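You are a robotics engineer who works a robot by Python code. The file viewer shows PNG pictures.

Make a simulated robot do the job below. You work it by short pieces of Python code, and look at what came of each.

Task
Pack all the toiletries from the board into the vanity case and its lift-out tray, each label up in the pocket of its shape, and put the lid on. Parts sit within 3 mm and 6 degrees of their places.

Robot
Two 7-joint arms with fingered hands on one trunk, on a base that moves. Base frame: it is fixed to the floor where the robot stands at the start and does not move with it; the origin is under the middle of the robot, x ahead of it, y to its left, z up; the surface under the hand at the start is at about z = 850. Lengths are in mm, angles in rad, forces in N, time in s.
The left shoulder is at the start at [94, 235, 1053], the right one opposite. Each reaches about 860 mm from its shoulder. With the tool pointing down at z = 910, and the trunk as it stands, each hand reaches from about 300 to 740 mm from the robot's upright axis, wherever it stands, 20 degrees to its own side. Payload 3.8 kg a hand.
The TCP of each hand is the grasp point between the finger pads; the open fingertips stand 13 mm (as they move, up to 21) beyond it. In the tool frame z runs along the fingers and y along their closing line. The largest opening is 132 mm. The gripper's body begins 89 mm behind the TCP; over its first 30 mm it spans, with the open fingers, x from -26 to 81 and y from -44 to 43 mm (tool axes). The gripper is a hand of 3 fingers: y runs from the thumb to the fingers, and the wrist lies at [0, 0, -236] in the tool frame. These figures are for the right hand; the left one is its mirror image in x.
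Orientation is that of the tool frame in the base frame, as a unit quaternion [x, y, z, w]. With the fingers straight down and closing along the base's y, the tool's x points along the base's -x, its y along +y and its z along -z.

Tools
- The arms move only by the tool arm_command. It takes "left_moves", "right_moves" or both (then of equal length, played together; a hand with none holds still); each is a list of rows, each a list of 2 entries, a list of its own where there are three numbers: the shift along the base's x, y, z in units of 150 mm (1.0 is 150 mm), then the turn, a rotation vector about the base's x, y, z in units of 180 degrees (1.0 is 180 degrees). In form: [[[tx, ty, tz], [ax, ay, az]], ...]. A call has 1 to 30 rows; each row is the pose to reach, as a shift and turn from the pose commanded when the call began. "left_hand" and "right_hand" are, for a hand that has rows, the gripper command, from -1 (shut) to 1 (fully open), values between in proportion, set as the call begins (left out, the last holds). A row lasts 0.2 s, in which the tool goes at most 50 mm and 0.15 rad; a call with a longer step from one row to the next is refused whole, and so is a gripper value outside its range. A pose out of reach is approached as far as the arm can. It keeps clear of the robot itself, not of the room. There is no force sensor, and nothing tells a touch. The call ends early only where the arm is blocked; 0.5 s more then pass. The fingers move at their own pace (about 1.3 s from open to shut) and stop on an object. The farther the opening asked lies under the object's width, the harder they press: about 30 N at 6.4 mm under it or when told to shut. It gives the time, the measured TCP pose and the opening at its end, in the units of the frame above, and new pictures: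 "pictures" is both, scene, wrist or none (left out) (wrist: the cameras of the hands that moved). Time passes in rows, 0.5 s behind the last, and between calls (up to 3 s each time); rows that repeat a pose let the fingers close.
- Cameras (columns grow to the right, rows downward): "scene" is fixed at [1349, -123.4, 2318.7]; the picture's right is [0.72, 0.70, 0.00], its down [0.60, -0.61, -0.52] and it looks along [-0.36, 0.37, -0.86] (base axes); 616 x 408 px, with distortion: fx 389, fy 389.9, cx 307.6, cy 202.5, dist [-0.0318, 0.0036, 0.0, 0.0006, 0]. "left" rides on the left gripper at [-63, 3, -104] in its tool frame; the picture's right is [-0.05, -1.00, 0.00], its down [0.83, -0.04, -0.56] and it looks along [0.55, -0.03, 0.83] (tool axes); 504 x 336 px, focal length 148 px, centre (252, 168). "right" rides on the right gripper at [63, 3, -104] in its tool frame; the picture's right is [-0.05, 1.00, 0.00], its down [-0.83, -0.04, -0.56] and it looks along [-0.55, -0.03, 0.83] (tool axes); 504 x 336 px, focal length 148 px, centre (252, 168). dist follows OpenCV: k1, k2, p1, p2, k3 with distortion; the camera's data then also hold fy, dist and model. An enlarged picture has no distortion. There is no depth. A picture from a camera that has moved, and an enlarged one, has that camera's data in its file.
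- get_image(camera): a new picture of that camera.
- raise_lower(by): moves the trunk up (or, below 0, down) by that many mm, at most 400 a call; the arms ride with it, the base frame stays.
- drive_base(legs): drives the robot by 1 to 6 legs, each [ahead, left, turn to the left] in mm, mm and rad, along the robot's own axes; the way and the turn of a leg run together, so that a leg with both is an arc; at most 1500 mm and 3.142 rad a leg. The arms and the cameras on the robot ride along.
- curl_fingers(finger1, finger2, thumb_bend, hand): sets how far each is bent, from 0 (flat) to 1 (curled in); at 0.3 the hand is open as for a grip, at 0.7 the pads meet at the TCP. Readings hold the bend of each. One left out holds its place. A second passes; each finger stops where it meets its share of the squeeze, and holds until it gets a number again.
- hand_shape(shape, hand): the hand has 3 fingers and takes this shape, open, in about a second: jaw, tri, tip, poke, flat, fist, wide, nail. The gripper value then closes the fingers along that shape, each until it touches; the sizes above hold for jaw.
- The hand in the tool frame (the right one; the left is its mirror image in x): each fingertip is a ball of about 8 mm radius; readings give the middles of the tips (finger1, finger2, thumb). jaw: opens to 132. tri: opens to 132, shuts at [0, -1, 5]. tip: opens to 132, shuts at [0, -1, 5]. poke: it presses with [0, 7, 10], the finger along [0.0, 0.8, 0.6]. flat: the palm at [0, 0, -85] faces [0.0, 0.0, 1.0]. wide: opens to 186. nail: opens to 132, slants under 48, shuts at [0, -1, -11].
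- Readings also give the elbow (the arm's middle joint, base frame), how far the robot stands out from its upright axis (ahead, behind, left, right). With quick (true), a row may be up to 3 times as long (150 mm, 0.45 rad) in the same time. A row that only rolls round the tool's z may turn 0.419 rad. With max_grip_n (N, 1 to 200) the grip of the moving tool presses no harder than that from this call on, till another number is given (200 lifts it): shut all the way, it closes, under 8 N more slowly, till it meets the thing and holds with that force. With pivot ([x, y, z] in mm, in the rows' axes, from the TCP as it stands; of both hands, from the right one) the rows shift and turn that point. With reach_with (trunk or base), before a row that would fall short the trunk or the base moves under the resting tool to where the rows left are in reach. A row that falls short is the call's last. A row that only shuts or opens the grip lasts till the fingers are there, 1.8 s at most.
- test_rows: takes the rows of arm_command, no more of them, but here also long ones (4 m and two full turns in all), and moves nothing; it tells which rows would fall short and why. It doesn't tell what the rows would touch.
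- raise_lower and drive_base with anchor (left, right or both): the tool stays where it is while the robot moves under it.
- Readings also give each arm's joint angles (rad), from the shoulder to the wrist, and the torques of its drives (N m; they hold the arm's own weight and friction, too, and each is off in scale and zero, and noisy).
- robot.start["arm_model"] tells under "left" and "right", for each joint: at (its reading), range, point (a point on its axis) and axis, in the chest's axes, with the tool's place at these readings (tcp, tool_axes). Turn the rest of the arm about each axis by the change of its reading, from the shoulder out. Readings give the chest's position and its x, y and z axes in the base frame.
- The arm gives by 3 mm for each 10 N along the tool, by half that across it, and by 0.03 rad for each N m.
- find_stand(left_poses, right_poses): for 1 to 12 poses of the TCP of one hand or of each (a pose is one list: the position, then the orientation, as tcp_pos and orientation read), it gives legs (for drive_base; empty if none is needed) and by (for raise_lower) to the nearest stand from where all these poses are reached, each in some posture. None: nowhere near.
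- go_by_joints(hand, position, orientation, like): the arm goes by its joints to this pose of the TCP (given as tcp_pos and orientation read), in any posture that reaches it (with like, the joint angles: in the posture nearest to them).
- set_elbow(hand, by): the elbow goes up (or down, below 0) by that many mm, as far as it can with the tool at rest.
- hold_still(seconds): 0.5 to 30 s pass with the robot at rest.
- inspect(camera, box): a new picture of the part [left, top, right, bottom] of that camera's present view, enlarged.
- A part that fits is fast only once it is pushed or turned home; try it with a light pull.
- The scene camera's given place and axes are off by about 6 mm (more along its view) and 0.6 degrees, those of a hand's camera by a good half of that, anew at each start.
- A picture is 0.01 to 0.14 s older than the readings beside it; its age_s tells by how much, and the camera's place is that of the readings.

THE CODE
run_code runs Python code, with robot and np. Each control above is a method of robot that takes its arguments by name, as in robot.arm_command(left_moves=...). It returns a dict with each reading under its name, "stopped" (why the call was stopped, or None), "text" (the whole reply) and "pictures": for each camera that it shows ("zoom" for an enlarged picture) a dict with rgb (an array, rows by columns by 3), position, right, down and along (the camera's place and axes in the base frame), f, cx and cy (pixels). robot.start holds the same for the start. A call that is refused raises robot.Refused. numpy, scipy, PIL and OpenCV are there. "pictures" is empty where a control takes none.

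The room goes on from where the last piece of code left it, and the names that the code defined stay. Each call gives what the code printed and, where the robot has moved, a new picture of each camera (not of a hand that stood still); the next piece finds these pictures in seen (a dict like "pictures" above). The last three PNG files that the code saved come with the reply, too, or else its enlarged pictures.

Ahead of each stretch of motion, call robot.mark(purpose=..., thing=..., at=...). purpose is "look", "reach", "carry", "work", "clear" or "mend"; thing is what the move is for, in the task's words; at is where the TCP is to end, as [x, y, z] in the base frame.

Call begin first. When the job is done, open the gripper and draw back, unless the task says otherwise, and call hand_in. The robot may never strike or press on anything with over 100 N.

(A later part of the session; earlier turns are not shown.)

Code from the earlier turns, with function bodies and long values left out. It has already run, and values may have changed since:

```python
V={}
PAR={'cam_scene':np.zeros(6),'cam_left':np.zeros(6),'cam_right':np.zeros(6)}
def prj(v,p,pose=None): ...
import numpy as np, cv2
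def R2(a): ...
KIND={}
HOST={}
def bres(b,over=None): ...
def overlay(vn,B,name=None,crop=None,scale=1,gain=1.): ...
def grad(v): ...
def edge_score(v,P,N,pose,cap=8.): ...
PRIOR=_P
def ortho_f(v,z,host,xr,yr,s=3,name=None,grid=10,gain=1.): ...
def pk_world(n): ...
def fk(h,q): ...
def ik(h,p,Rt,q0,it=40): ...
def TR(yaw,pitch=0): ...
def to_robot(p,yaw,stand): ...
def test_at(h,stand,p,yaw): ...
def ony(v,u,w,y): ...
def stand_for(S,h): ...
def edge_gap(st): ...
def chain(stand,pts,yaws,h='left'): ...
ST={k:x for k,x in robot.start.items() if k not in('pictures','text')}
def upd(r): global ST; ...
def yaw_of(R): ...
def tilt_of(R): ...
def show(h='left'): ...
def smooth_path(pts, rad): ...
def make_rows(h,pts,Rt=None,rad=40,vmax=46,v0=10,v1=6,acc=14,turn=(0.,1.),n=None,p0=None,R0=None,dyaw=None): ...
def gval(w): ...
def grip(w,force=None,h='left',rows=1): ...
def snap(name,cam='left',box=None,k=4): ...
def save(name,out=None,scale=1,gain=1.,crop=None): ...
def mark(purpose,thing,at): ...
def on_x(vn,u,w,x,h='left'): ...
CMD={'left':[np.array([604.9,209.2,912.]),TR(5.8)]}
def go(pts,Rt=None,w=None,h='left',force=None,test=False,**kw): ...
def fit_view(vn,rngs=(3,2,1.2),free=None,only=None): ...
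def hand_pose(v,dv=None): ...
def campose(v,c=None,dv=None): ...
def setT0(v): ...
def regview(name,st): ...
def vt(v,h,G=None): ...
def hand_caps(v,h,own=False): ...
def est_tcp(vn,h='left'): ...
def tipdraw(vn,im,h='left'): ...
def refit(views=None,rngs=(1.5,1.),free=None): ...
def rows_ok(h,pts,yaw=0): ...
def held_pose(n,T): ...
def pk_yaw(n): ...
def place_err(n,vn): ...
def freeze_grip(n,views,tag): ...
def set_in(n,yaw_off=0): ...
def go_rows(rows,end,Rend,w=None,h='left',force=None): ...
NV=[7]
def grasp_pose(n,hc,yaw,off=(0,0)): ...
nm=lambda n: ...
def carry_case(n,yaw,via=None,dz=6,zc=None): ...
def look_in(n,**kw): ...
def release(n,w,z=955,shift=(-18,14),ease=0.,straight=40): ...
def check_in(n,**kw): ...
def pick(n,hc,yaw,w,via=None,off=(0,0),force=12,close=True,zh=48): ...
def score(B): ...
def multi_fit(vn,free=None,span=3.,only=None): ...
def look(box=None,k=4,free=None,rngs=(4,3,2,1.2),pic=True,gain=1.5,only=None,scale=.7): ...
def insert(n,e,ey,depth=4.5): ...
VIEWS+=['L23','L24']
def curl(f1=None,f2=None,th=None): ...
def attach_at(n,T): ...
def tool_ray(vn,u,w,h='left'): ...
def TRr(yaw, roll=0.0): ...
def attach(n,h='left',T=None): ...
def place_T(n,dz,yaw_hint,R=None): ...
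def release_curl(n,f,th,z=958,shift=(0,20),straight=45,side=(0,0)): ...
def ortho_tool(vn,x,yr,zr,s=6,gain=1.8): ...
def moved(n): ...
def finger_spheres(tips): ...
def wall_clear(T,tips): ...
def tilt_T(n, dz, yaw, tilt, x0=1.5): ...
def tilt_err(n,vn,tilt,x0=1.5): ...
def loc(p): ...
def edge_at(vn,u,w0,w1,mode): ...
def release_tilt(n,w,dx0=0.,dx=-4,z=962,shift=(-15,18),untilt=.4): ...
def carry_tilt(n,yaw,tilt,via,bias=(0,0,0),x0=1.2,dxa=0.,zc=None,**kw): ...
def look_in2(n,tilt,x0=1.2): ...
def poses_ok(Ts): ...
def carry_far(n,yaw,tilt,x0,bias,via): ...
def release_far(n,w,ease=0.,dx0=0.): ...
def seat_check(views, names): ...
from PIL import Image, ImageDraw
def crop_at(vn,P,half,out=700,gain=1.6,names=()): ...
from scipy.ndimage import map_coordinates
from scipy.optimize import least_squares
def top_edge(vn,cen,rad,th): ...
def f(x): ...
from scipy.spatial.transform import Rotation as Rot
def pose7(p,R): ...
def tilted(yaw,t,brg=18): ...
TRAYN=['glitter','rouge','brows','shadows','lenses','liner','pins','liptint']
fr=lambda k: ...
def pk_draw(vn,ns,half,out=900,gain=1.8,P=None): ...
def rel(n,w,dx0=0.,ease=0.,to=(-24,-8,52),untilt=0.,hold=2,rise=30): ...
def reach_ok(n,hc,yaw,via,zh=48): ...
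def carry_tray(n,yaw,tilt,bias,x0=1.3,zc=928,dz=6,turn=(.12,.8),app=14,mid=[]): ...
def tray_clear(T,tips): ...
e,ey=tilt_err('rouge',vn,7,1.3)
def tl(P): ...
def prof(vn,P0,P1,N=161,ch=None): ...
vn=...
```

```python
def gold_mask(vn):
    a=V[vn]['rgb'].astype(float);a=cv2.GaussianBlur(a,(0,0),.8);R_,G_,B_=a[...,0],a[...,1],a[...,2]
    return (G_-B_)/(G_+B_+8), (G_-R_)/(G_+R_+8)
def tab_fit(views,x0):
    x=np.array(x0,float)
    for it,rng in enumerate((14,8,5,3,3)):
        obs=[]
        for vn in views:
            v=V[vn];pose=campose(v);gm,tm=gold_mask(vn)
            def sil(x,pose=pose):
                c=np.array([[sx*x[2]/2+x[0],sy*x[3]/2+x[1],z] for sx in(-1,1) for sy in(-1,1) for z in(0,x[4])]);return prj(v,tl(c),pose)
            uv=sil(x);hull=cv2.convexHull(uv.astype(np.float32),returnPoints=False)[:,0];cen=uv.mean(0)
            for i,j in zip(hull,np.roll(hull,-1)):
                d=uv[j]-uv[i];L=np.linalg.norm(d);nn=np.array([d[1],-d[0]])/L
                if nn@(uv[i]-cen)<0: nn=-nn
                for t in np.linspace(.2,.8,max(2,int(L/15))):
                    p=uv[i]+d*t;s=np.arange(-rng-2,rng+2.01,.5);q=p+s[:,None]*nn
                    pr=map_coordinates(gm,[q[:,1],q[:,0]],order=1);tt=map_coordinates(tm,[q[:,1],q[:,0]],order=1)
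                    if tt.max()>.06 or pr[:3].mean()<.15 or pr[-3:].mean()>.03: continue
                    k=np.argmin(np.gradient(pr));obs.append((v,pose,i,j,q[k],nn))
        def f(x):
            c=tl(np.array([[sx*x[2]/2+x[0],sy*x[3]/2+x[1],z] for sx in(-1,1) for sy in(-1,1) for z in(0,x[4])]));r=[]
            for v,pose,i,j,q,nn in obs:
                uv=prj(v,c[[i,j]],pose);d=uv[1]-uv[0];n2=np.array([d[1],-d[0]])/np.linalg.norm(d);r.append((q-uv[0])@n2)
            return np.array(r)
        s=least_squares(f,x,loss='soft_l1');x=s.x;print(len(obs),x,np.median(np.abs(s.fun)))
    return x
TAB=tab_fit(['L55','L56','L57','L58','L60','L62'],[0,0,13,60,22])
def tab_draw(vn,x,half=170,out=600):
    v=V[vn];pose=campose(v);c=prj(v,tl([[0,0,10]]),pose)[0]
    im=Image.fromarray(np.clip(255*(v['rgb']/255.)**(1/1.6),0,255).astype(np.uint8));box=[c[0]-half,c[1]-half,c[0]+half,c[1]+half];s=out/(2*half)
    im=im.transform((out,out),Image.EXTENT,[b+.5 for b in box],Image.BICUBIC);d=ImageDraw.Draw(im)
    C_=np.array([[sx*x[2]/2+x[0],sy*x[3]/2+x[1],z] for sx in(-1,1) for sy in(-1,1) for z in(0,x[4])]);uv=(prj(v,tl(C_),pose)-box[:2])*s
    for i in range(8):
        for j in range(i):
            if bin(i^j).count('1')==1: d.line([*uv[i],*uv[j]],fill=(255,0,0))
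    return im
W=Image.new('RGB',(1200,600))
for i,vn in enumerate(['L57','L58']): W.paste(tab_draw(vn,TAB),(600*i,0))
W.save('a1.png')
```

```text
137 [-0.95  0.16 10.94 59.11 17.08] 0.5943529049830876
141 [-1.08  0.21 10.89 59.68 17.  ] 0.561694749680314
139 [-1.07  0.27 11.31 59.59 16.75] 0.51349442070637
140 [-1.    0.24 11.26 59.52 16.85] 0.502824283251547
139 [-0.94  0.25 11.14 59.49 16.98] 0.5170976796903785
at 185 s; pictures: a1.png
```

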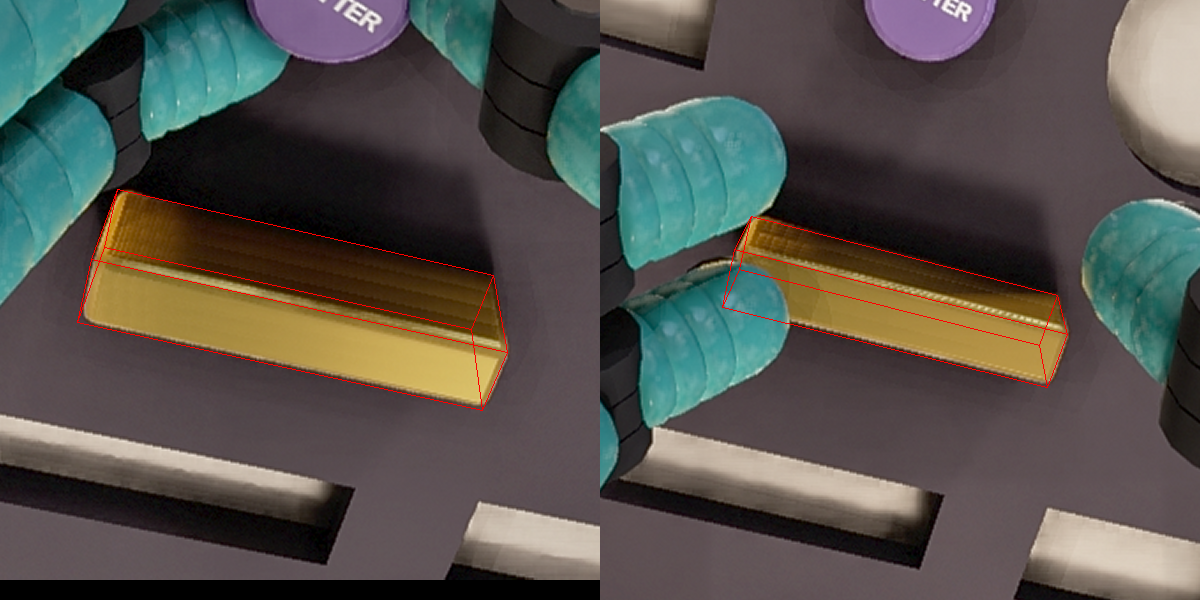

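```python
PB=np.array([-1.6,-0.8,0.6])
assert reach_ok('brows',16.3,6,[],zh=52)
pick('brows',16.3,6,58,via=[],force=13,zh=52)
```

```text
every row is in reach
left t 187.5 tcp [398.3 368.1 875.4] yaw 6.07 tilt [ 0.12 -0.11] w 57.4 tips [[-11.9, 37.4, 5.6], [11.9, 37.3, 5.6], [0.5, -37.0, 3.9]] bend [0.52, 0.53, 0.53] q [ 1.89  2.24 -1.35  2.47 -1.28  1.4  -0.89] elbow [134.9, 501.0, 1157.9]
  rows 13 read-cmd [-0.21  2.61 -1.01]
left t 189.0 tcp [398.5 368.1 875.9] yaw 6.07 tilt [ 0.12 -0.11] w 30.5 tips [[-12.2, 23.1, 4.8], [12.1, 22.8, 4.7], [-0.1, -25.8, 4.1]] bend [0.61, 0.61, 0.6] q [ 1.89  2.24 -1.35  2.47 -1.28  1.4  -0.89] elbow [134.9, 501.0, 1157.9]
attach brows [-1.41 -1.42 21.09  0.    0.    0.  ]
L63 pts 86 med 0.33 true [399.82 366.76 876.  ] true-cmd [ 1.3   1.26 -0.4 ] yaw 6.29 tilt [ 0.14 -0.09]
  grip [-0.5  -1.02 20.43 -0.1   0.2   0.29]
at 189 s; pictures: scene, left, o1.png
```

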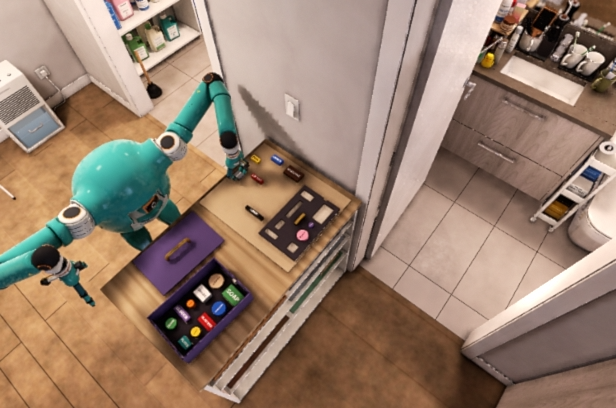

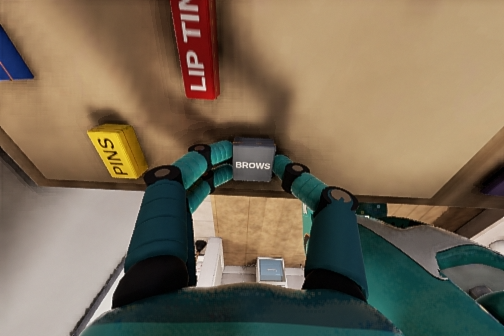

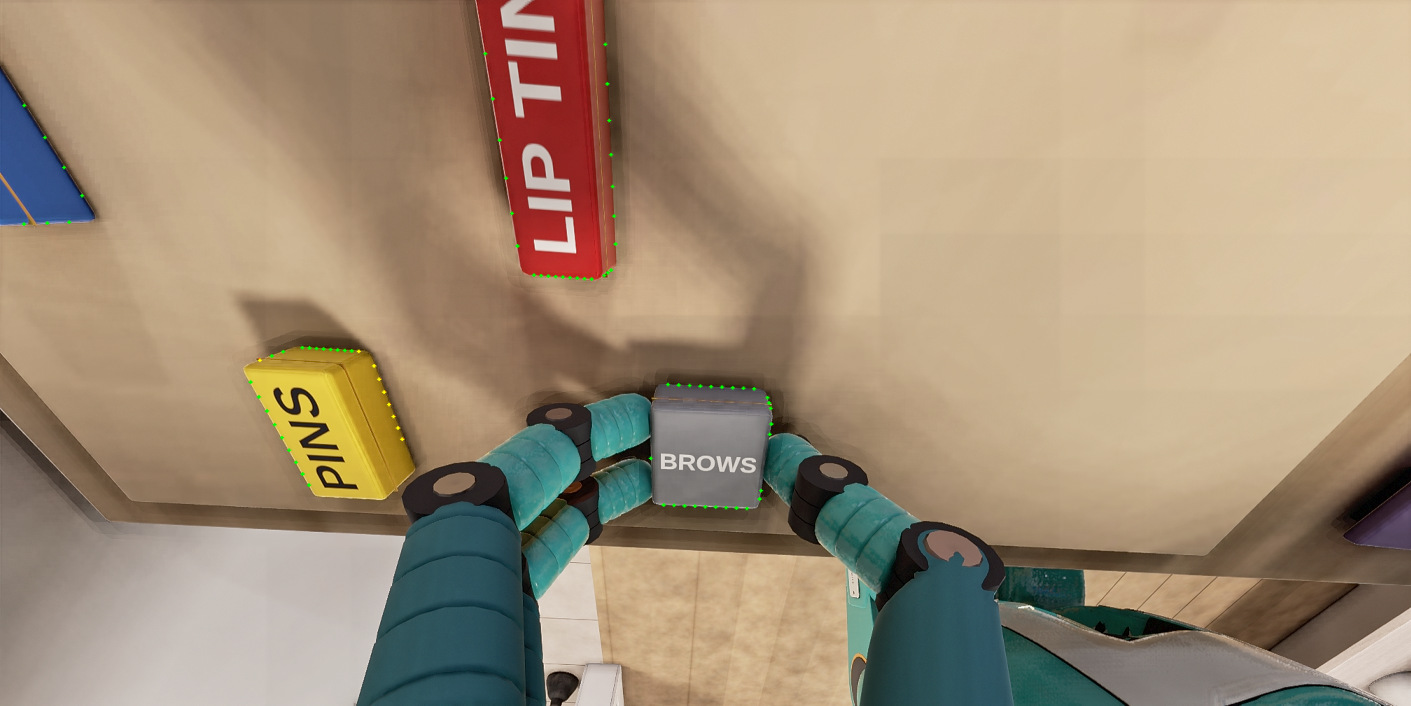

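```python
carry_tray('brows',6,6,np.array([0.4,-0.8,0.3]),x0=1.3,zc=922)
vn=look();e,ey=tilt_err('brows',vn,6,1.3);print('finger over tray',tray_clear(est_tcp(vn),ST['left_fingertips']))
```

```text
every row is in reach
left t 192.2 tcp [830.  292.9 893.8] yaw 5.61 tilt [ 0.84 -5.47] w 30.3 tips [[-12.2, 23.1, 4.8], [12.1, 22.8, 4.7], [0.1, -24.2, 3.7]] bend [0.61, 0.61, 0.61] q [ 2.1   0.78 -1.31  0.55 -1.56  1.59 -1.33] elbow [509.6, 301.2, 1091.4]
  rows 14 read-cmd [ 2.75  3.01 -0.79]
L64 pts 217 med 0.30 true [826.95 290.98 893.63] true-cmd [-0.3   1.09 -0.96] yaw 5.54 tilt [ 0.9  -5.55]
  brows low edge - aim [-0.07  1.32  6.11] yaw 0.18 tilt [-4.96 -0.07] grip [-0.64 -0.1  19.97 -0.77  0.66  0.43] {'far': 13.3, 'near': 138.9, 'left': -310.0, 'right': 502.6}
finger over tray 11.2
at 192 s; pictures: scene, left, o1.png
```

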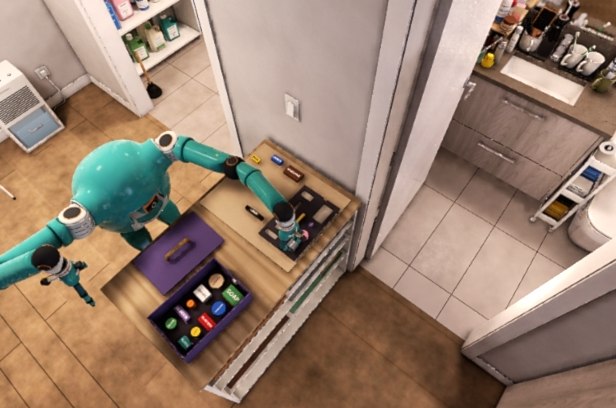

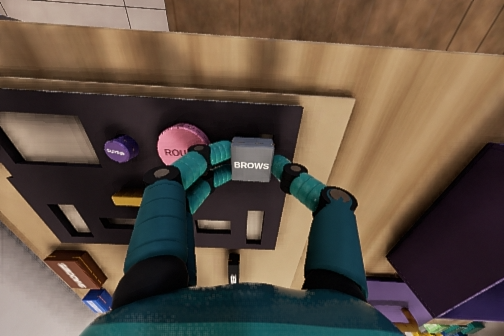

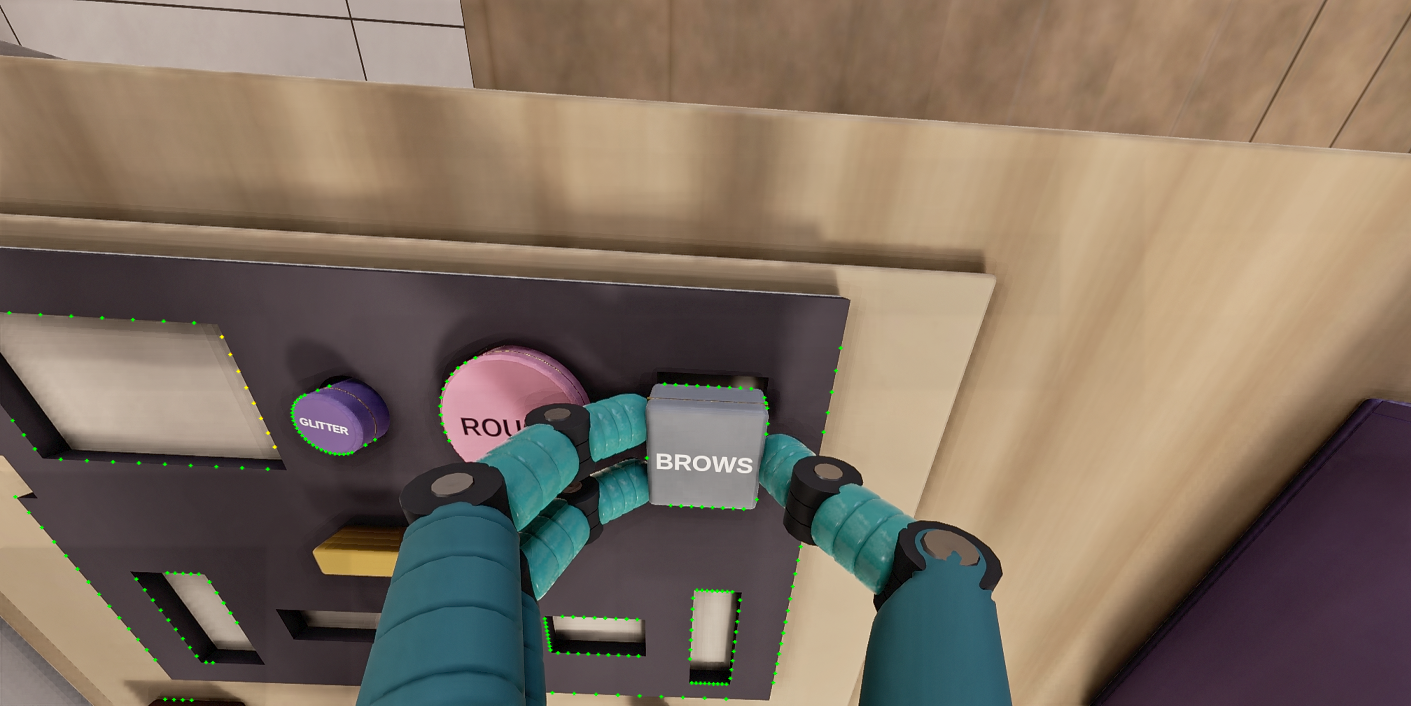

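```python
insert('brows',e-[0.2,0,0],ey,depth=3.4);e2,_=look_in2('brows',6,1.3);print('finger over tray',tray_clear(est_tcp('L%d'%NV[0]),ST['left_fingertips']))
```

```text
left t 193.3 tcp [828.3 289.4 885.7] yaw 5.61 tilt [ 0.98 -5.92] w 29.8 tips [[-12.2, 23.1, 4.8], [12.2, 22.9, 5.0], [0.1, -24.2, 3.7]] bend [0.61, 0.61, 0.61] q [ 2.09  0.79 -1.31  0.59 -1.56  1.58 -1.3 ] elbow [509.7, 307.3, 1090.8]
  rows 4 read-cmd [0.78 0.83 0.62]
true-cmd [-0.73  0.5   0.48]
  brows low edge - aim [-0.09 -0.62 -1.95] yaw 0.35 tilt [-5.14 -0.48] grip [-0.68 -0.18 19.91 -0.48  0.74  0.6 ] {'far': 13.5, 'near': 137.0, 'left': -312.3, 'right': 500.5}
finger over tray 2.8
at 193 s; pictures: scene, left, o1.png
```

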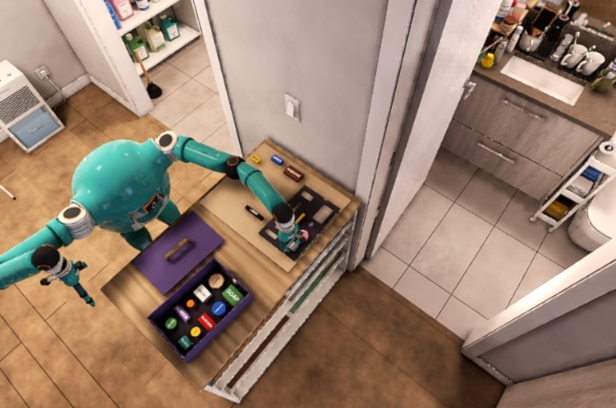

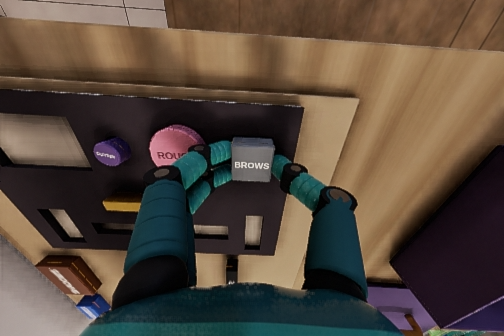

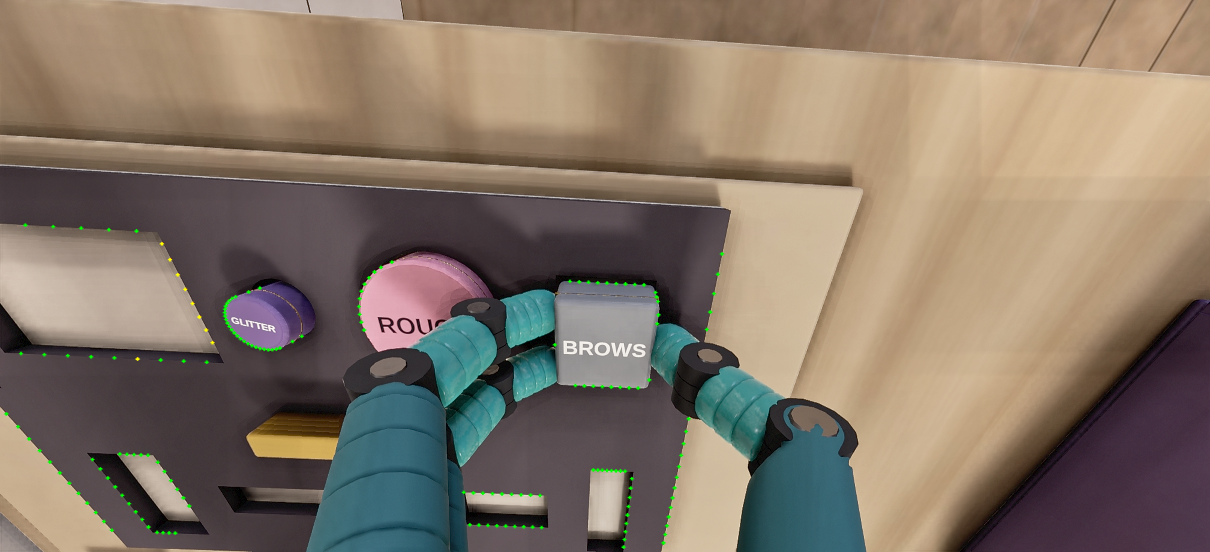

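```python
rel('brows',44,dx0=0.0,ease=0.6,to=(-26,6,50),hold=3)
vn=check_in('brows');seat_check([vn],['brows','rouge','glitter'])
```

```text
left t 196.1 tcp [803.3 296.5 935.4] yaw 5.61 tilt [ 0.97 -5.81] w 42.4 tips [[-11.3, 30.0, 6.3], [12.0, 29.8, 5.8], [0.2, -31.3, 4.7]] bend [0.57, 0.56, 0.57] q [ 2.13  0.93 -1.29  0.81 -1.54  1.66 -1.2 ] elbow [492.7, 342.2, 1112.2]
  rows 7 read-cmd [1.78 1.93 0.32]
L66 pts 308 med 0.53 true [801.53 294.5  934.31] true-cmd [ 0.02 -0.08 -0.78] yaw 5.63 tilt [ 0.9  -5.78]
   brows in pocket offset [-1.09 -1.24] yaw 0.019624429277701777 resid [0.54]
brows      pts  29 offset [-0.49 -1.3 ] dz 1.28 tilt [-0.56 -1.38] res 0.12
rouge      pts  28 offset [ 0.53 -1.46] dz 1.49 tilt [-0.75 -0.07] res 0.11
glitter    pts  29 offset [-0.33 -2.65] dz 1.50 tilt [-3.82 -1.38] res 0.18
at 196 s; pictures: scene, left, o1.png
```

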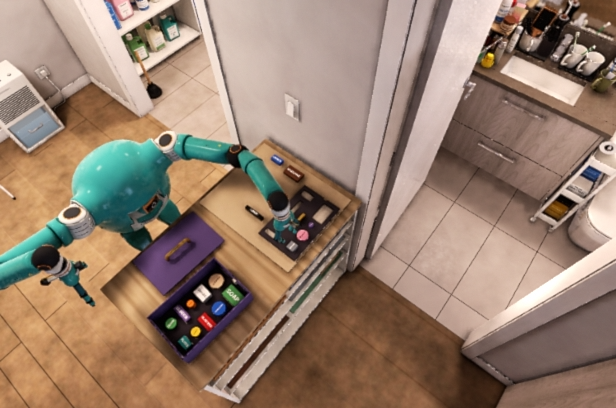

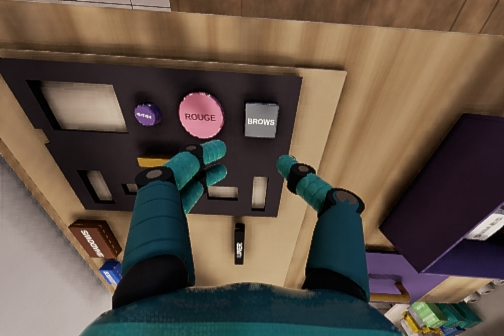

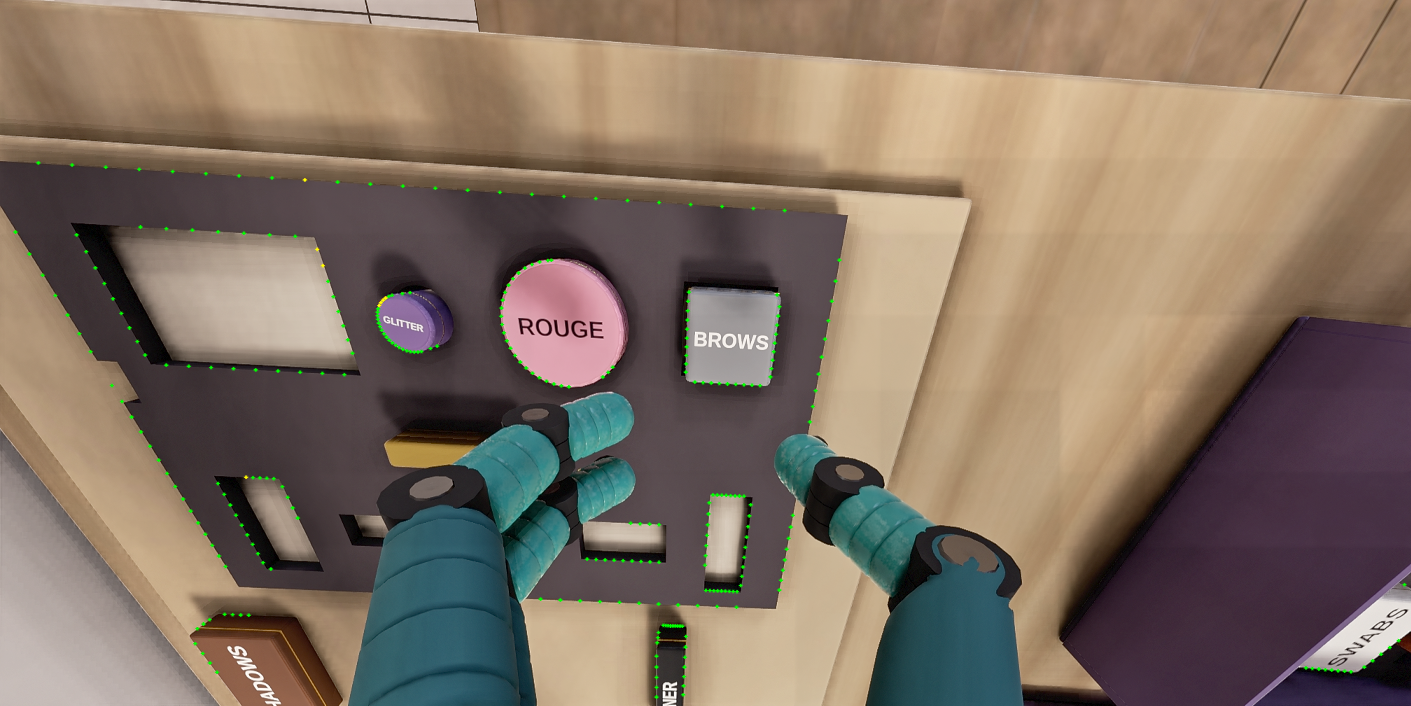

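```python
new=['L%d'%i for i in range(55,67)]
fr=lambda k:k in('pose_tray','dim_tray') or (k.startswith('pk_') and k[3:] in TRAYN) or (k.startswith('dv_') and k[3:] in new) or (k.startswith('in_') and k[3:] in TRAYN) or (k.startswith(('pose_','dim_')) and k.split('_')[1] in ('shadows','lenses','liner','pins','liptint') and len(k.split('_'))==2)
old={k:PAR[k].copy() for k in PAR if fr(k)}
B,sd=refit(list(dict.fromkeys(VIEWS+new+['L54','L45','L50','L41'])),(1.5,1.),free=fr)
for k in old:
    if not k.startswith('dv_'): print(k,PAR[k],PAR[k]-old[k])
for k in new: print(k,np.round(np.median(np.abs(np.concatenate([bres(b) for b in B if b['vn']==k]))),2),np.round(est_tcp(k)[0]-(V[k]['cmd']['left'][0] if isinstance(V[k]['cmd'],dict) else V[k]['cmd'][0]),1))
```

```text
pose_shadows [571.55 547.39   5.66] [-0.01  0.29 -0.33]
dim_shadows [85.1  49.37 17.  ] [-0.02 -0.11  0.04]
pose_liner [598.06 286.58   5.69] [0.06 0.02 0.03]
dim_liner [96.66 17.36 18.4 ] [0.08 0.03 0.  ]
pose_lenses [461.62 546.89   5.83] [-0.01 -0.06 -0.14]
dim_lenses [56.53 28.61 19.22] [ 0.01  0.06 -0.01]
pose_liptint [475.53 410.81   5.9 ] [-0.04 -0.05 -0.04]
dim_liptint [61.35 18.64 20.08] [0.1  0.02 0.06]
pose_pins [388.48 479.51   5.73] [ 0.13 -0.22  0.14]
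dim_pins [43.41 22.38 18.12] [0.04 0.14 0.13]
pose_tray [763.84 396.7    5.81 866.3 ] [ 0.02 -0.03  0.02  0.09]
dim_tray [197.   306.56] [ 0.08 -0.24]
pk_shadows [54.64 87.36 51.86 87.81] [ 0.04 -0.09 -0.01  0.11]
pk_glitter [54.65  9.99 22.86] [ 0.15  0.05 -0.05]
pk_rouge [ 54.67 -47.83  48.74] [0.07 0.15 0.06]
pk_brows [  54.71 -112.75   36.95   37.02] [ 0.1   0.13 -0.02  0.12]
pk_lenses [-54.75 115.99  58.8   31.01] [0.06 0.02 0.12 0.04]
pk_liner [-54.78  28.95  20.13  99.67] [0.04 0.2  0.09 0.05]
pk_pins [-54.74 -65.63  25.06  46.  ] [0.06 0.03 0.06 0.1 ]
pk_liptint [ -54.6  -120.86   63.63   21.04] [-0.05 -0.09  0.08  0.11]
in_glitter [53.5   9.55  0.  ] [0.1  0.49 0.  ]
in_rouge [ 54.99 -48.49  -0.01] [ 0.19  0.39 -0.  ]
in_brows [  53.58 -113.85    0.02] [ 0.06  0.27 -0.  ]
L55 0.12 [-0.7  1.1 -0.8]
L56 0.06 [-1.1  1.4 -0.1]
L57 0.06 [-1.4  1.   0.5]
L58 0.16 [-0.4  1.5 -1.4]
L59 0.18 [ 1.3  1.2 -0.8]
L60 0.09 [-0.2  1.  -0.7]
L61 0.08 [-0.8  1.2  1.1]
L62 0.25 [-0.4 -0.1 -0.8]
L63 0.28 [ 1.2  1.3 -0.4]
L64 0.13 [ 0.1  1.4 -0.6]
L65 0.12 [-0.4  0.8  0.8]
L66 0.19 [ 0.1  0.2 -0.7]
at 196 s; pictures: none, as the robot has not moved
```

```python
VIEWS+=['L56','L58','L60','L62','L64','L66']
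def lenx(n):
    q=PAR['pk_'+n];return PAR['dim_'+n][1] if (KIND[n]=='box' and q[3]>q[2]+2) else PAR['dim_'+n][0]
def tilt_T(n,dz,yaw,tilt,x0=1.5):
    p,R=place_T(n,0,yaw,R=TR(yaw));h=PAR['pose_'+HOST[n]];ex,ey_=R2(h[2])[:,0],R2(h[2])[:,1];sg=np.sign(tilt);L=lenx(n)
    k=pk_world(n);piv=k-sg*ex*L/2;D=Rot.from_rotvec(-ey_*np.radians(tilt)).as_matrix()
    new=k-sg*ex*(PAR['pk_'+n][2]/2-x0)+[0,0,dz]
    return new+D@(p-piv),D@R
def tilt_err(n,vn,tilt,x0=1.5):
    T=est_tcp(vn);pos,Rm=held_pose(n,T);h=PAR['pose_'+HOST[n]];ex=R2(h[2])[:,0];sg=np.sign(tilt);L=lenx(n)
    ax=ex-Rm[:,2]*(ex@Rm[:,2]);ax/=np.linalg.norm(ax);piv=pos-sg*ax*L/2
    Rl=Rot.from_rotvec(R2(h[2])[:,1]*np.radians(tilt)).as_matrix()@Rm
    e=piv-(pk_world(n)-sg*ex*(PAR['pk_'+n][2]/2-x0));a=np.degrees(np.arctan2(Rl[1,0],Rl[0,0]));ey=(a-pk_yaw(n)+45)%90-45 if KIND[n]=='box' else 0.
    print('  %s low edge - aim'%n,e,'yaw %.2f'%ey,'tilt',np.degrees(R2(h[2]).T@Rm[:,2])[:2],'grip',PAR['grip_'+n],'finger over tray',tray_clear(T,ST['left_fingertips']));return e,ey
PB=np.array([-0.2,-1.1,0.2])
assert reach_ok('shadows',15.0,95.7,[],zh=52)
pick('shadows',15.0,95.7,106,via=[],force=14,zh=52)
```

```text
every row is in reach
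left t 199.9 tcp [571.6 547.7 874.7] yaw 95.68 tilt [0.15 0.17] w 103.0 tips [[-12.5, 60.9, 5.2], [12.4, 60.7, 5.2], [-1.0, -61.3, 4.3]] bend [0.38, 0.38, 0.39] q [ 1.78  1.79 -1.32  1.42 -1.33  1.52  0.07] elbow [276.2, 513.8, 1117.8]
  rows 17 read-cmd [ 0.25  1.41 -0.01]
left t 201.4 tcp [571.9 547.5 875. ] yaw 95.68 tilt [0.08 0.08] w 79.4 tips [[-12.0, 46.0, 4.8], [12.1, 47.2, 5.2], [-0.2, -51.7, 4.2]] bend [0.47, 0.47, 0.45] q [ 1.78  1.79 -1.32  1.43 -1.33  1.52  0.07] elbow [276.2, 513.8, 1117.8]
attach shadows [ 0.08 -2.55 20.19  0.    0.    0.  ]
L67 pts 161 med 0.26 true [571.07 546.97 874.94] true-cmd [-0.28  0.68  0.24] yaw 95.64 tilt [0.13 0.12]
  grip [-0.28 -3.02 19.59  0.6   0.08 -0.38]
at 201 s; pictures: scene, left, o1.png
```

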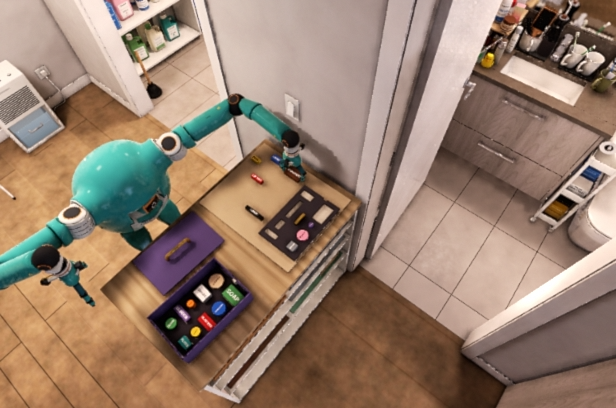

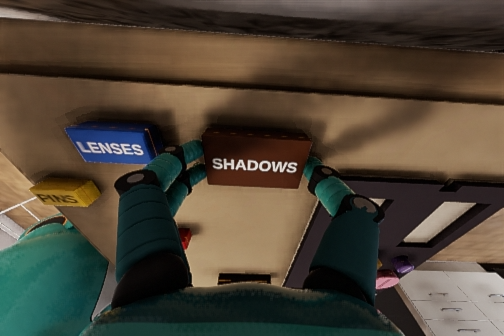

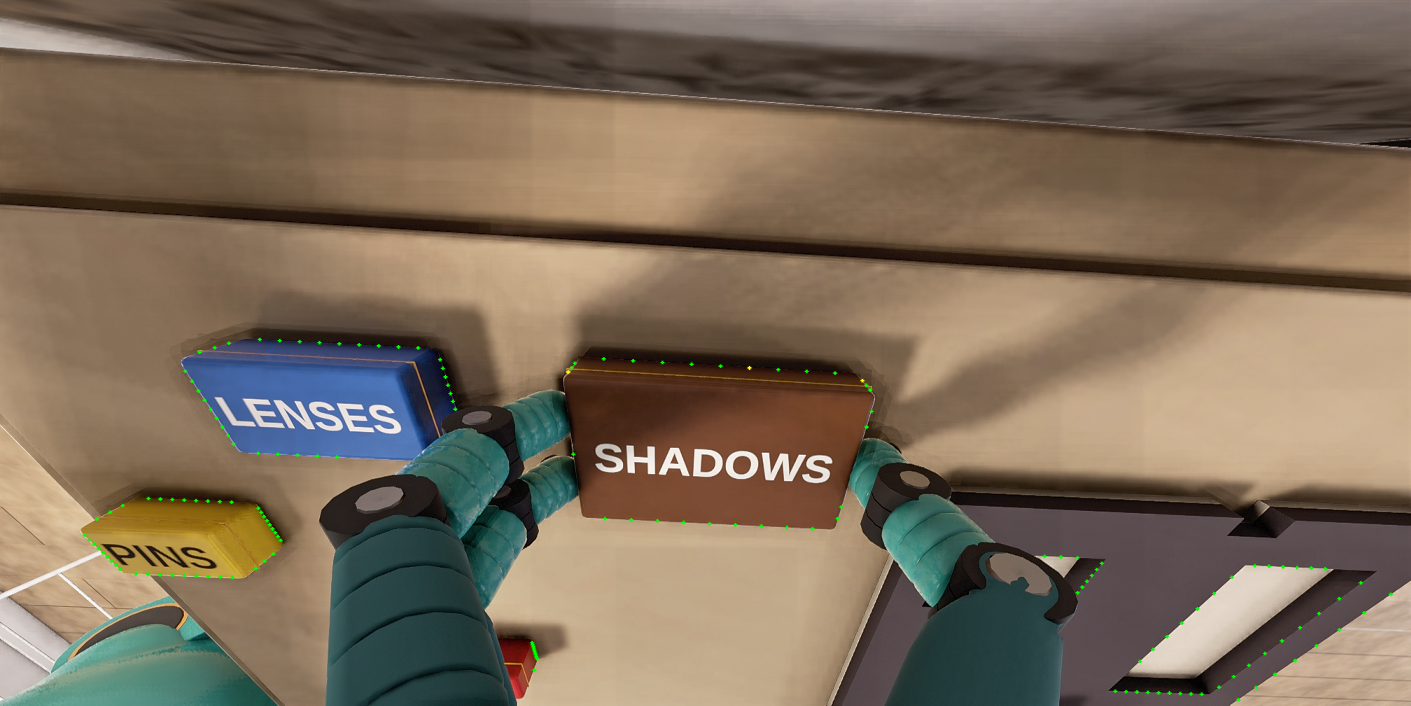

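```python
carry_tray('shadows',6,15,np.array([0.9,-1.2,0.3]),x0=1.9,zc=926,turn=(.1,.85),app=22)
vn=look();e,ey=tilt_err('shadows',vn,15,1.9)
```

```text
every row is in reach
left t 205.1 tcp [802.4 490.8 899.1] yaw 6.47 tilt [  1.78 -15.22] w 77.1 tips [[-12.0, 46.0, 4.8], [11.3, 46.5, 4.8], [-0.8, -51.3, 4.0]] bend [0.47, 0.47, 0.46] q [ 1.98  1.12 -1.25  0.59 -1.54  1.43 -1.63] elbow [455.7, 403.8, 1089.4]
  rows 16 read-cmd [-2.03  0.43  1.26]
L68 pts 211 med 0.33 true [800.93 489.93 898.43] true-cmd [-3.5  -0.44  0.6 ] yaw 6.54 tilt [  1.74 -15.06]
  shadows low edge - aim [-2.78 -1.04  7.58] yaw 0.49 tilt [-13.19  -0.12] grip [-0.27 -2.49 19.62 -1.85 -0.07 -0.22] finger over tray 14.1
at 205 s; pictures: scene, left, o1.png
```

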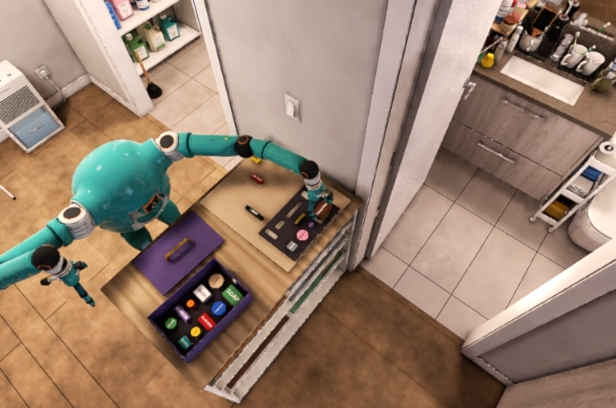

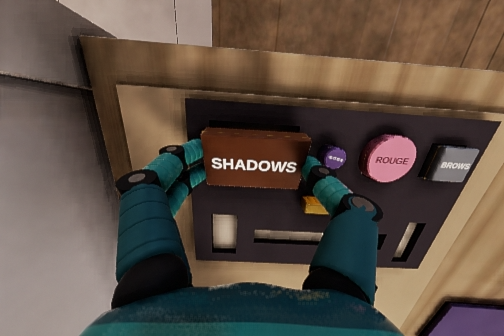

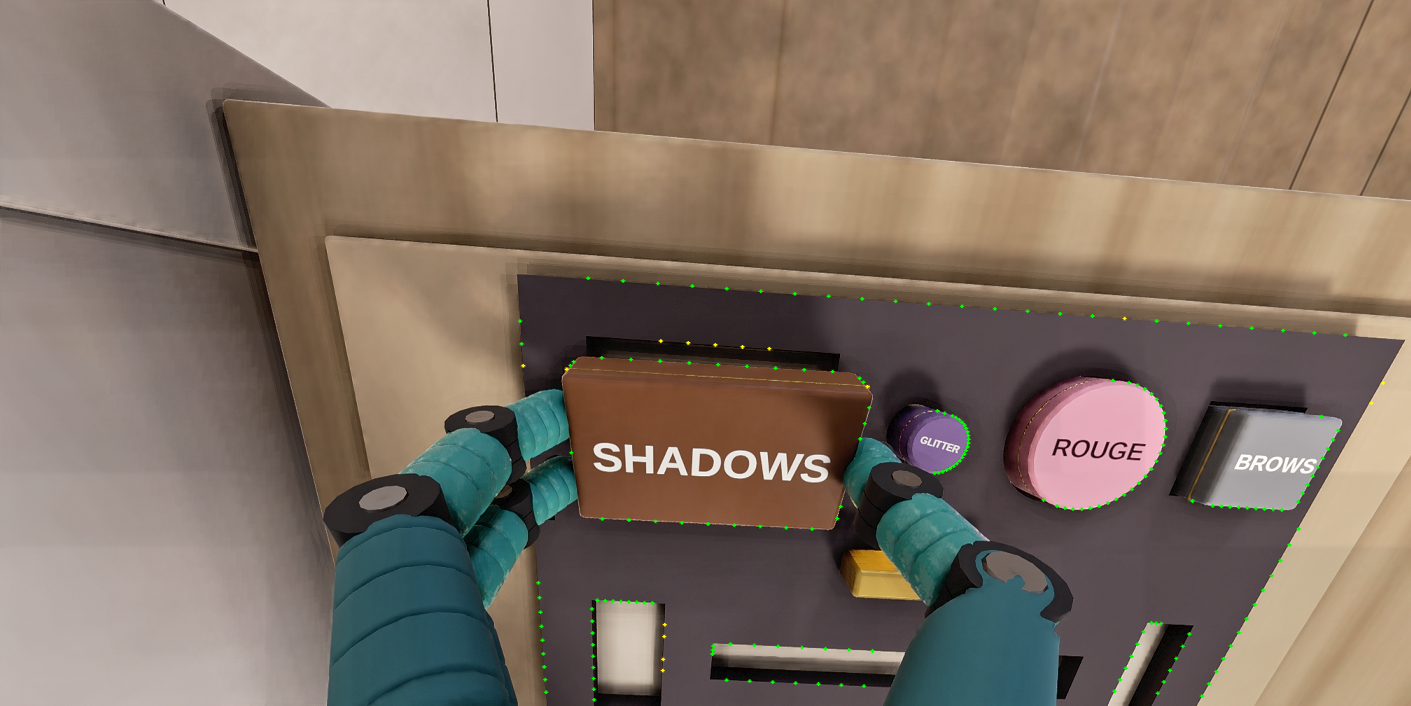

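```python
am=robot.start['arm_model']['left']
print([j['range'] for j in (am['joints'] if 'joints' in am else am)] if not isinstance(am,dict) or 'joints' in am else am)
print(yaw_of(CMD['left'][1]),tilt_of(CMD['left'][1]),CMD['left'][0])
PRIOR['grip_shadows']=(np.array([-0.3,-2.7,20.0,0,0,-0.3]),[.6,1,.25,.3,.3,.6]);PAR['grip_shadows']=PRIOR['grip_shadows'][0].copy()
B,sd=fit_view('L68',(2,1.2));e,ey=tilt_err('shadows','L68',15,1.9)
W=Image.new('RGB',(1400,700))
W.paste(crop_at('L67',held_pose('shadows',est_tcp('L67'))[0]+[0,0,8],260,names=['shadows']),(0,0));W.paste(crop_at('L68',held_pose('shadows',est_tcp('L68'))[0]+[-2,0,8],260,gain=2.2,names=['shadows']),(700,0));W.save('a1.png')
```

```text
{'at': [1.93609, 1.16134, -0.93113, 1.50604, -1.4933, 1.923, -0.75363], 'range': [[-1.15192, 2.96706], [-0.40143, 2.56563], [-2.56563, 2.56563], [0.03491, 2.51327], [-2.86234, 2.86234], [-2.00713, 2.00713], [-3.00197, 3.00197]], 'point': [[20.0, 173.9, 0.0], [39.1, 234.7, 26.5], [97.9, 298.2, 69.6], [245.7, 424.7, 187.8], [300.5, 380.3, 258.2], [380.2, 241.8, 382.4], [406.9, 241.8, 334.3]], 'axis': [[0.0, -0.9553, -0.2955], [-0.3573, -0.276, 0.8923], [-0.6084, -0.656, -0.4466], [0.7096, -0.1978, -0.6762], [-0.3939, 0.6844, -0.6135], [0.6374, 0.6843, 0.3541], [-0.4857, 0.0, 0.8742]], 'slides': [False, False, False, False, False, False, False], 'tcp': [495.0, 241.8, 175.8], 'tool_axes': [[-0.8742, -0.0001, -0.4857], [-0.0001, 1.0, -0.0001], [0.4857, 0.0, -0.8742]]}
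6.193824541885235 [  1.52 -14.92] [804.43 490.37 897.84]
  shadows low edge - aim [-2.45 -1.    6.74] yaw 0.57 tilt [-14.79  -0.18] grip [-0.38 -2.5  19.81 -0.2  -0.02 -0.14] finger over tray 14.1
at 205 s; pictures: a1.png
```

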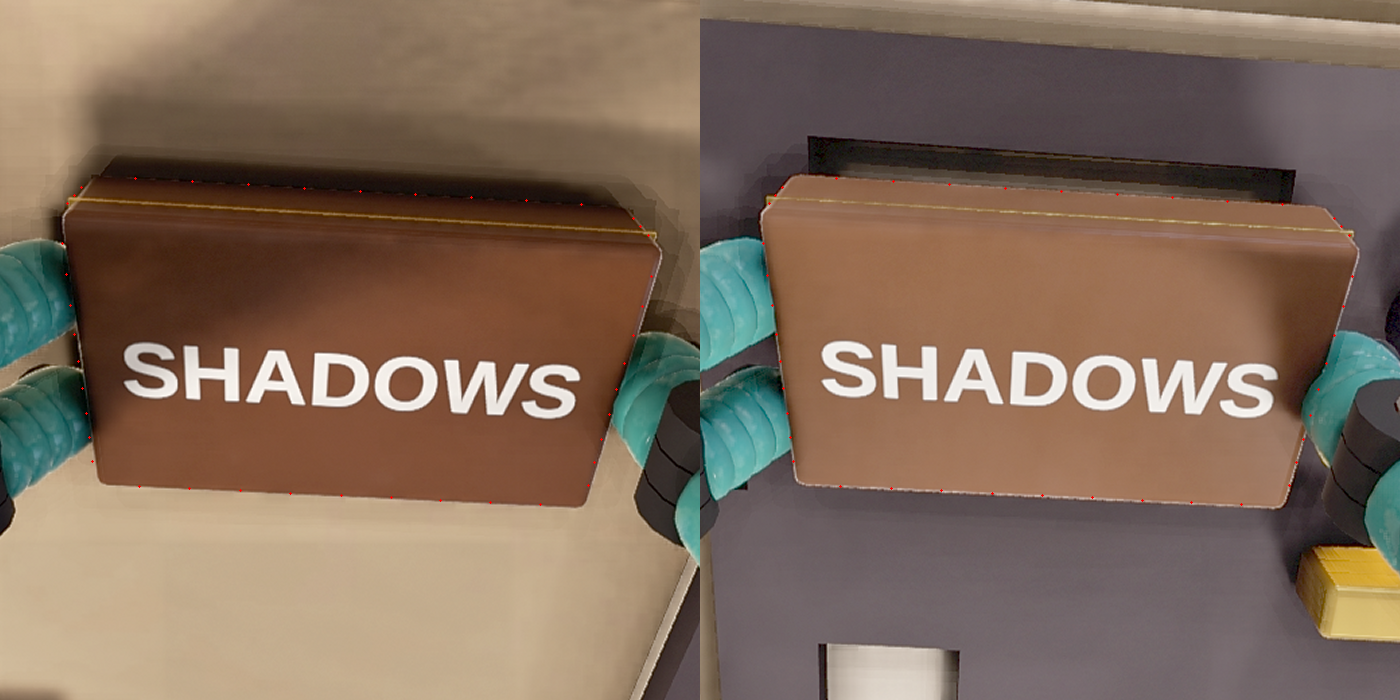

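```python
c,R=CMD['left'];print(poses_ok([(c+[5,1.5,-4],R),(c+[5,1.5,-11],R)]))
insert('shadows',e-[0.2,0,0],ey,depth=3.9)
PRIOR_S=PRIOR['grip_shadows']
e2,ey2=look_in2('shadows',15,1.9)
```

```text
ok
left t 206.3 tcp [807.7 493.8 886.9] yaw 5.93 tilt [  2.15 -14.85] w 77.0 tips [[-12.0, 46.0, 4.8], [11.3, 46.5, 4.8], [-0.8, -51.3, 4.0]] bend [0.47, 0.47, 0.46] q [ 1.98  1.08 -1.26  0.51 -1.54  1.41 -1.68] elbow [464.2, 393.9, 1083.1]
  rows 4 read-cmd [ 0.62  2.43 -0.3 ]
true-cmd [-1.88  1.05  0.1 ]
  shadows low edge - aim [ 1.36  1.54 -3.42] yaw -0.01 tilt [-12.99  -0.45] grip [-0.3  -2.53 19.53 -1.77 -0.09 -0.24] finger over tray 3.4
at 206 s; pictures: scene, left, o1.png
```

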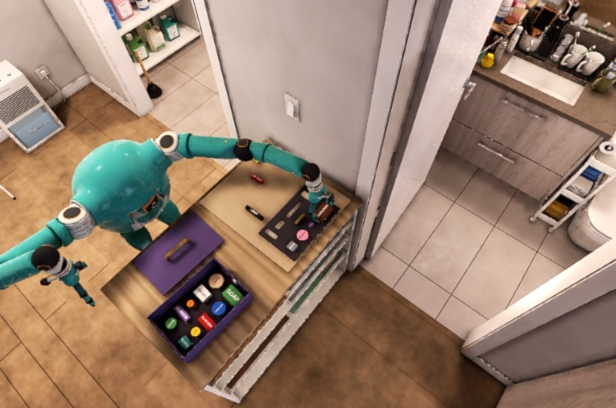

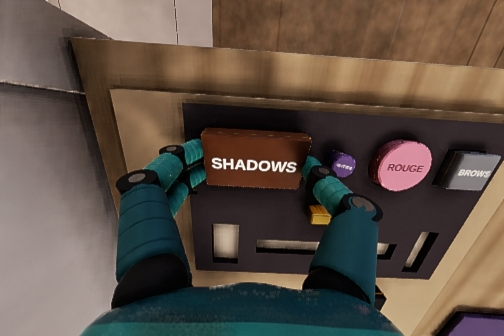

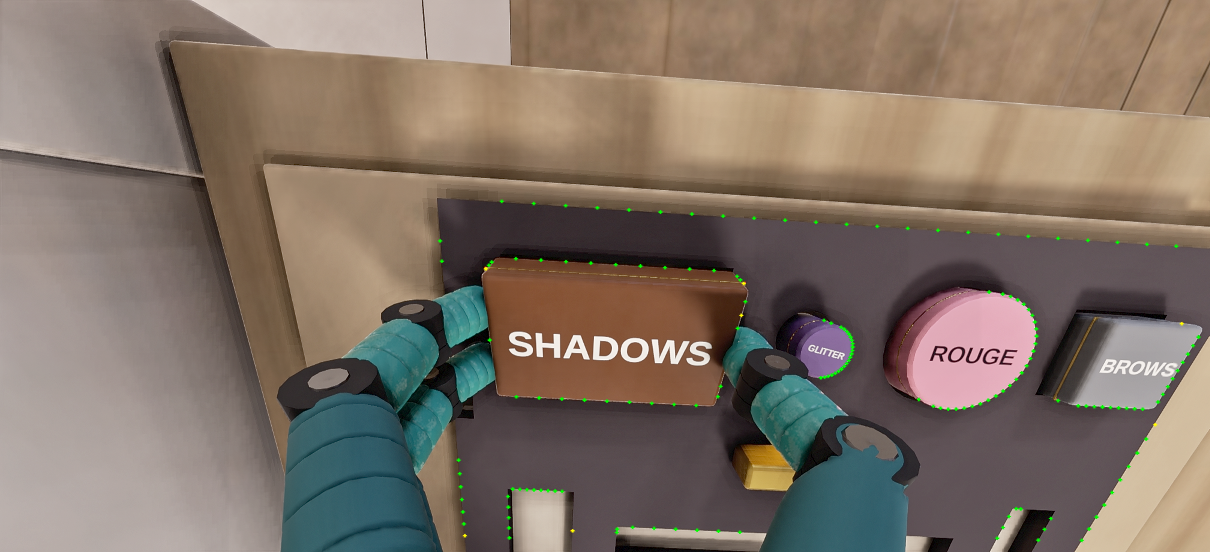

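```python
c,R=CMD['left'];d=np.array([-1.5,-1.4,0.])
go_rows([[list(d/150),[0,0,0]]],c+d,R)
e2,ey2=look_in2('shadows',15,1.9)
PRIOR['grip_shadows']=PRIOR_S;vn='L%d'%NV[0];fit_view(vn,(2,1.2));tilt_err('shadows',vn,15,1.9)
```

```text
left t 206.9 tcp [806.  492.3 887.3] yaw 5.96 tilt [  1.93 -14.86] w 77.0 tips [[-12.0, 46.0, 4.8], [11.3, 46.5, 4.8], [-0.8, -51.3, 4.0]] bend [0.47, 0.47, 0.46] q [ 1.97  1.1  -1.25  0.54 -1.54  1.41 -1.66] elbow [458.9, 397.1, 1082.7]
  rows 1 read-cmd [0.42 2.33 0.1 ]
true-cmd [-1.69  1.25  0.04]
  shadows low edge - aim [-0.08  0.31 -3.23] yaw -0.13 tilt [-12.46  -0.3 ] grip [-0.23 -2.44 19.5  -2.33 -0.01 -0.31] finger over tray 3.2
  shadows low edge - aim [ 0.34  0.32 -4.31] yaw -0.05 tilt [-14.54  -0.28] grip [-0.38 -2.49 19.73 -0.19 -0.03 -0.22] finger over tray 3.2
at 207 s; pictures: scene, o1.png
```

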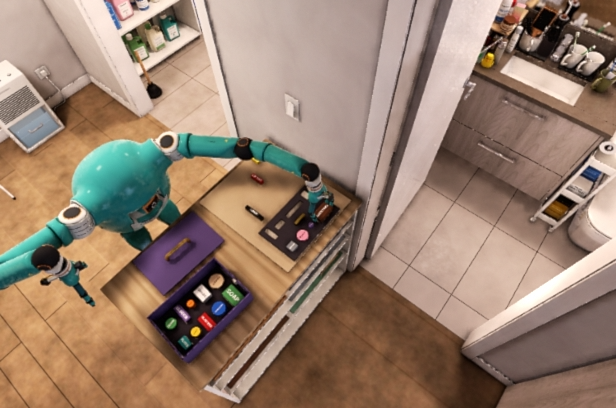

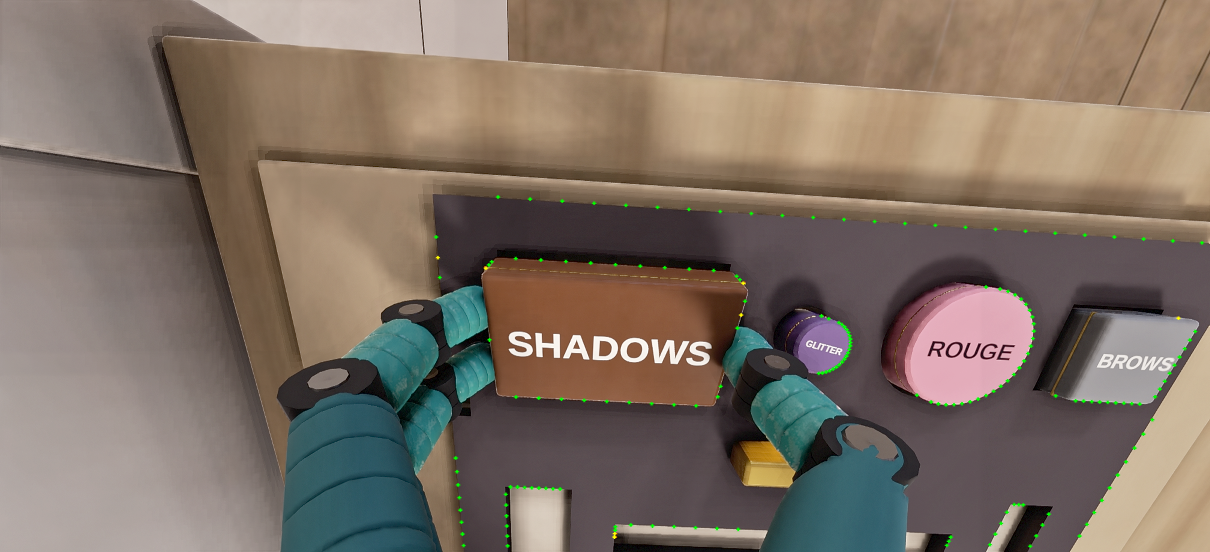

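```python
rel('shadows',94,dx0=-0.2,ease=0.3,to=(-34,-14,48),hold=3,untilt=.25)
vn=check_in('shadows');seat_check([vn],['shadows','brows','rouge','glitter'])
```

```text
left t 209.8 tcp [772.7 479.1 935.5] yaw 6.07 tilt [  1.51 -11.18] w 94.1 tips [[-11.8, 54.9, 4.6], [12.3, 55.3, 4.3], [-0.4, -56.3, 4.3]] bend [0.42, 0.41, 0.42] q [ 2.04  1.21 -1.26  0.75 -1.54  1.56 -1.54] elbow [437.8, 423.1, 1108.7]
  rows 7 read-cmd [1.12 3.13 0.3 ]
L71 pts 267 med 0.38 true [769.87 478.31 934.81] true-cmd [-1.71  2.35 -0.39] yaw 6.08 tilt [  1.36 -11.13]
   shadows in pocket offset [-1.07 -0.82] yaw 90.03698847058597 resid [0.79]
shadows    pts  36 offset [-1.23 -0.91] dz 1.12 tilt [-0.4   0.52] res 0.31
brows      pts  29 offset [-1.19  1.05] dz 1.80 tilt [-0.15  0.17] res 0.06
rouge      pts  28 offset [0.03 0.42] dz 1.14 tilt [0.5  0.61] res 0.12
glitter    pts  30 offset [-0.97  0.26] dz 1.58 tilt [-0.01 -0.51] res 0.11
at 210 s; pictures: scene, left, o1.png
```

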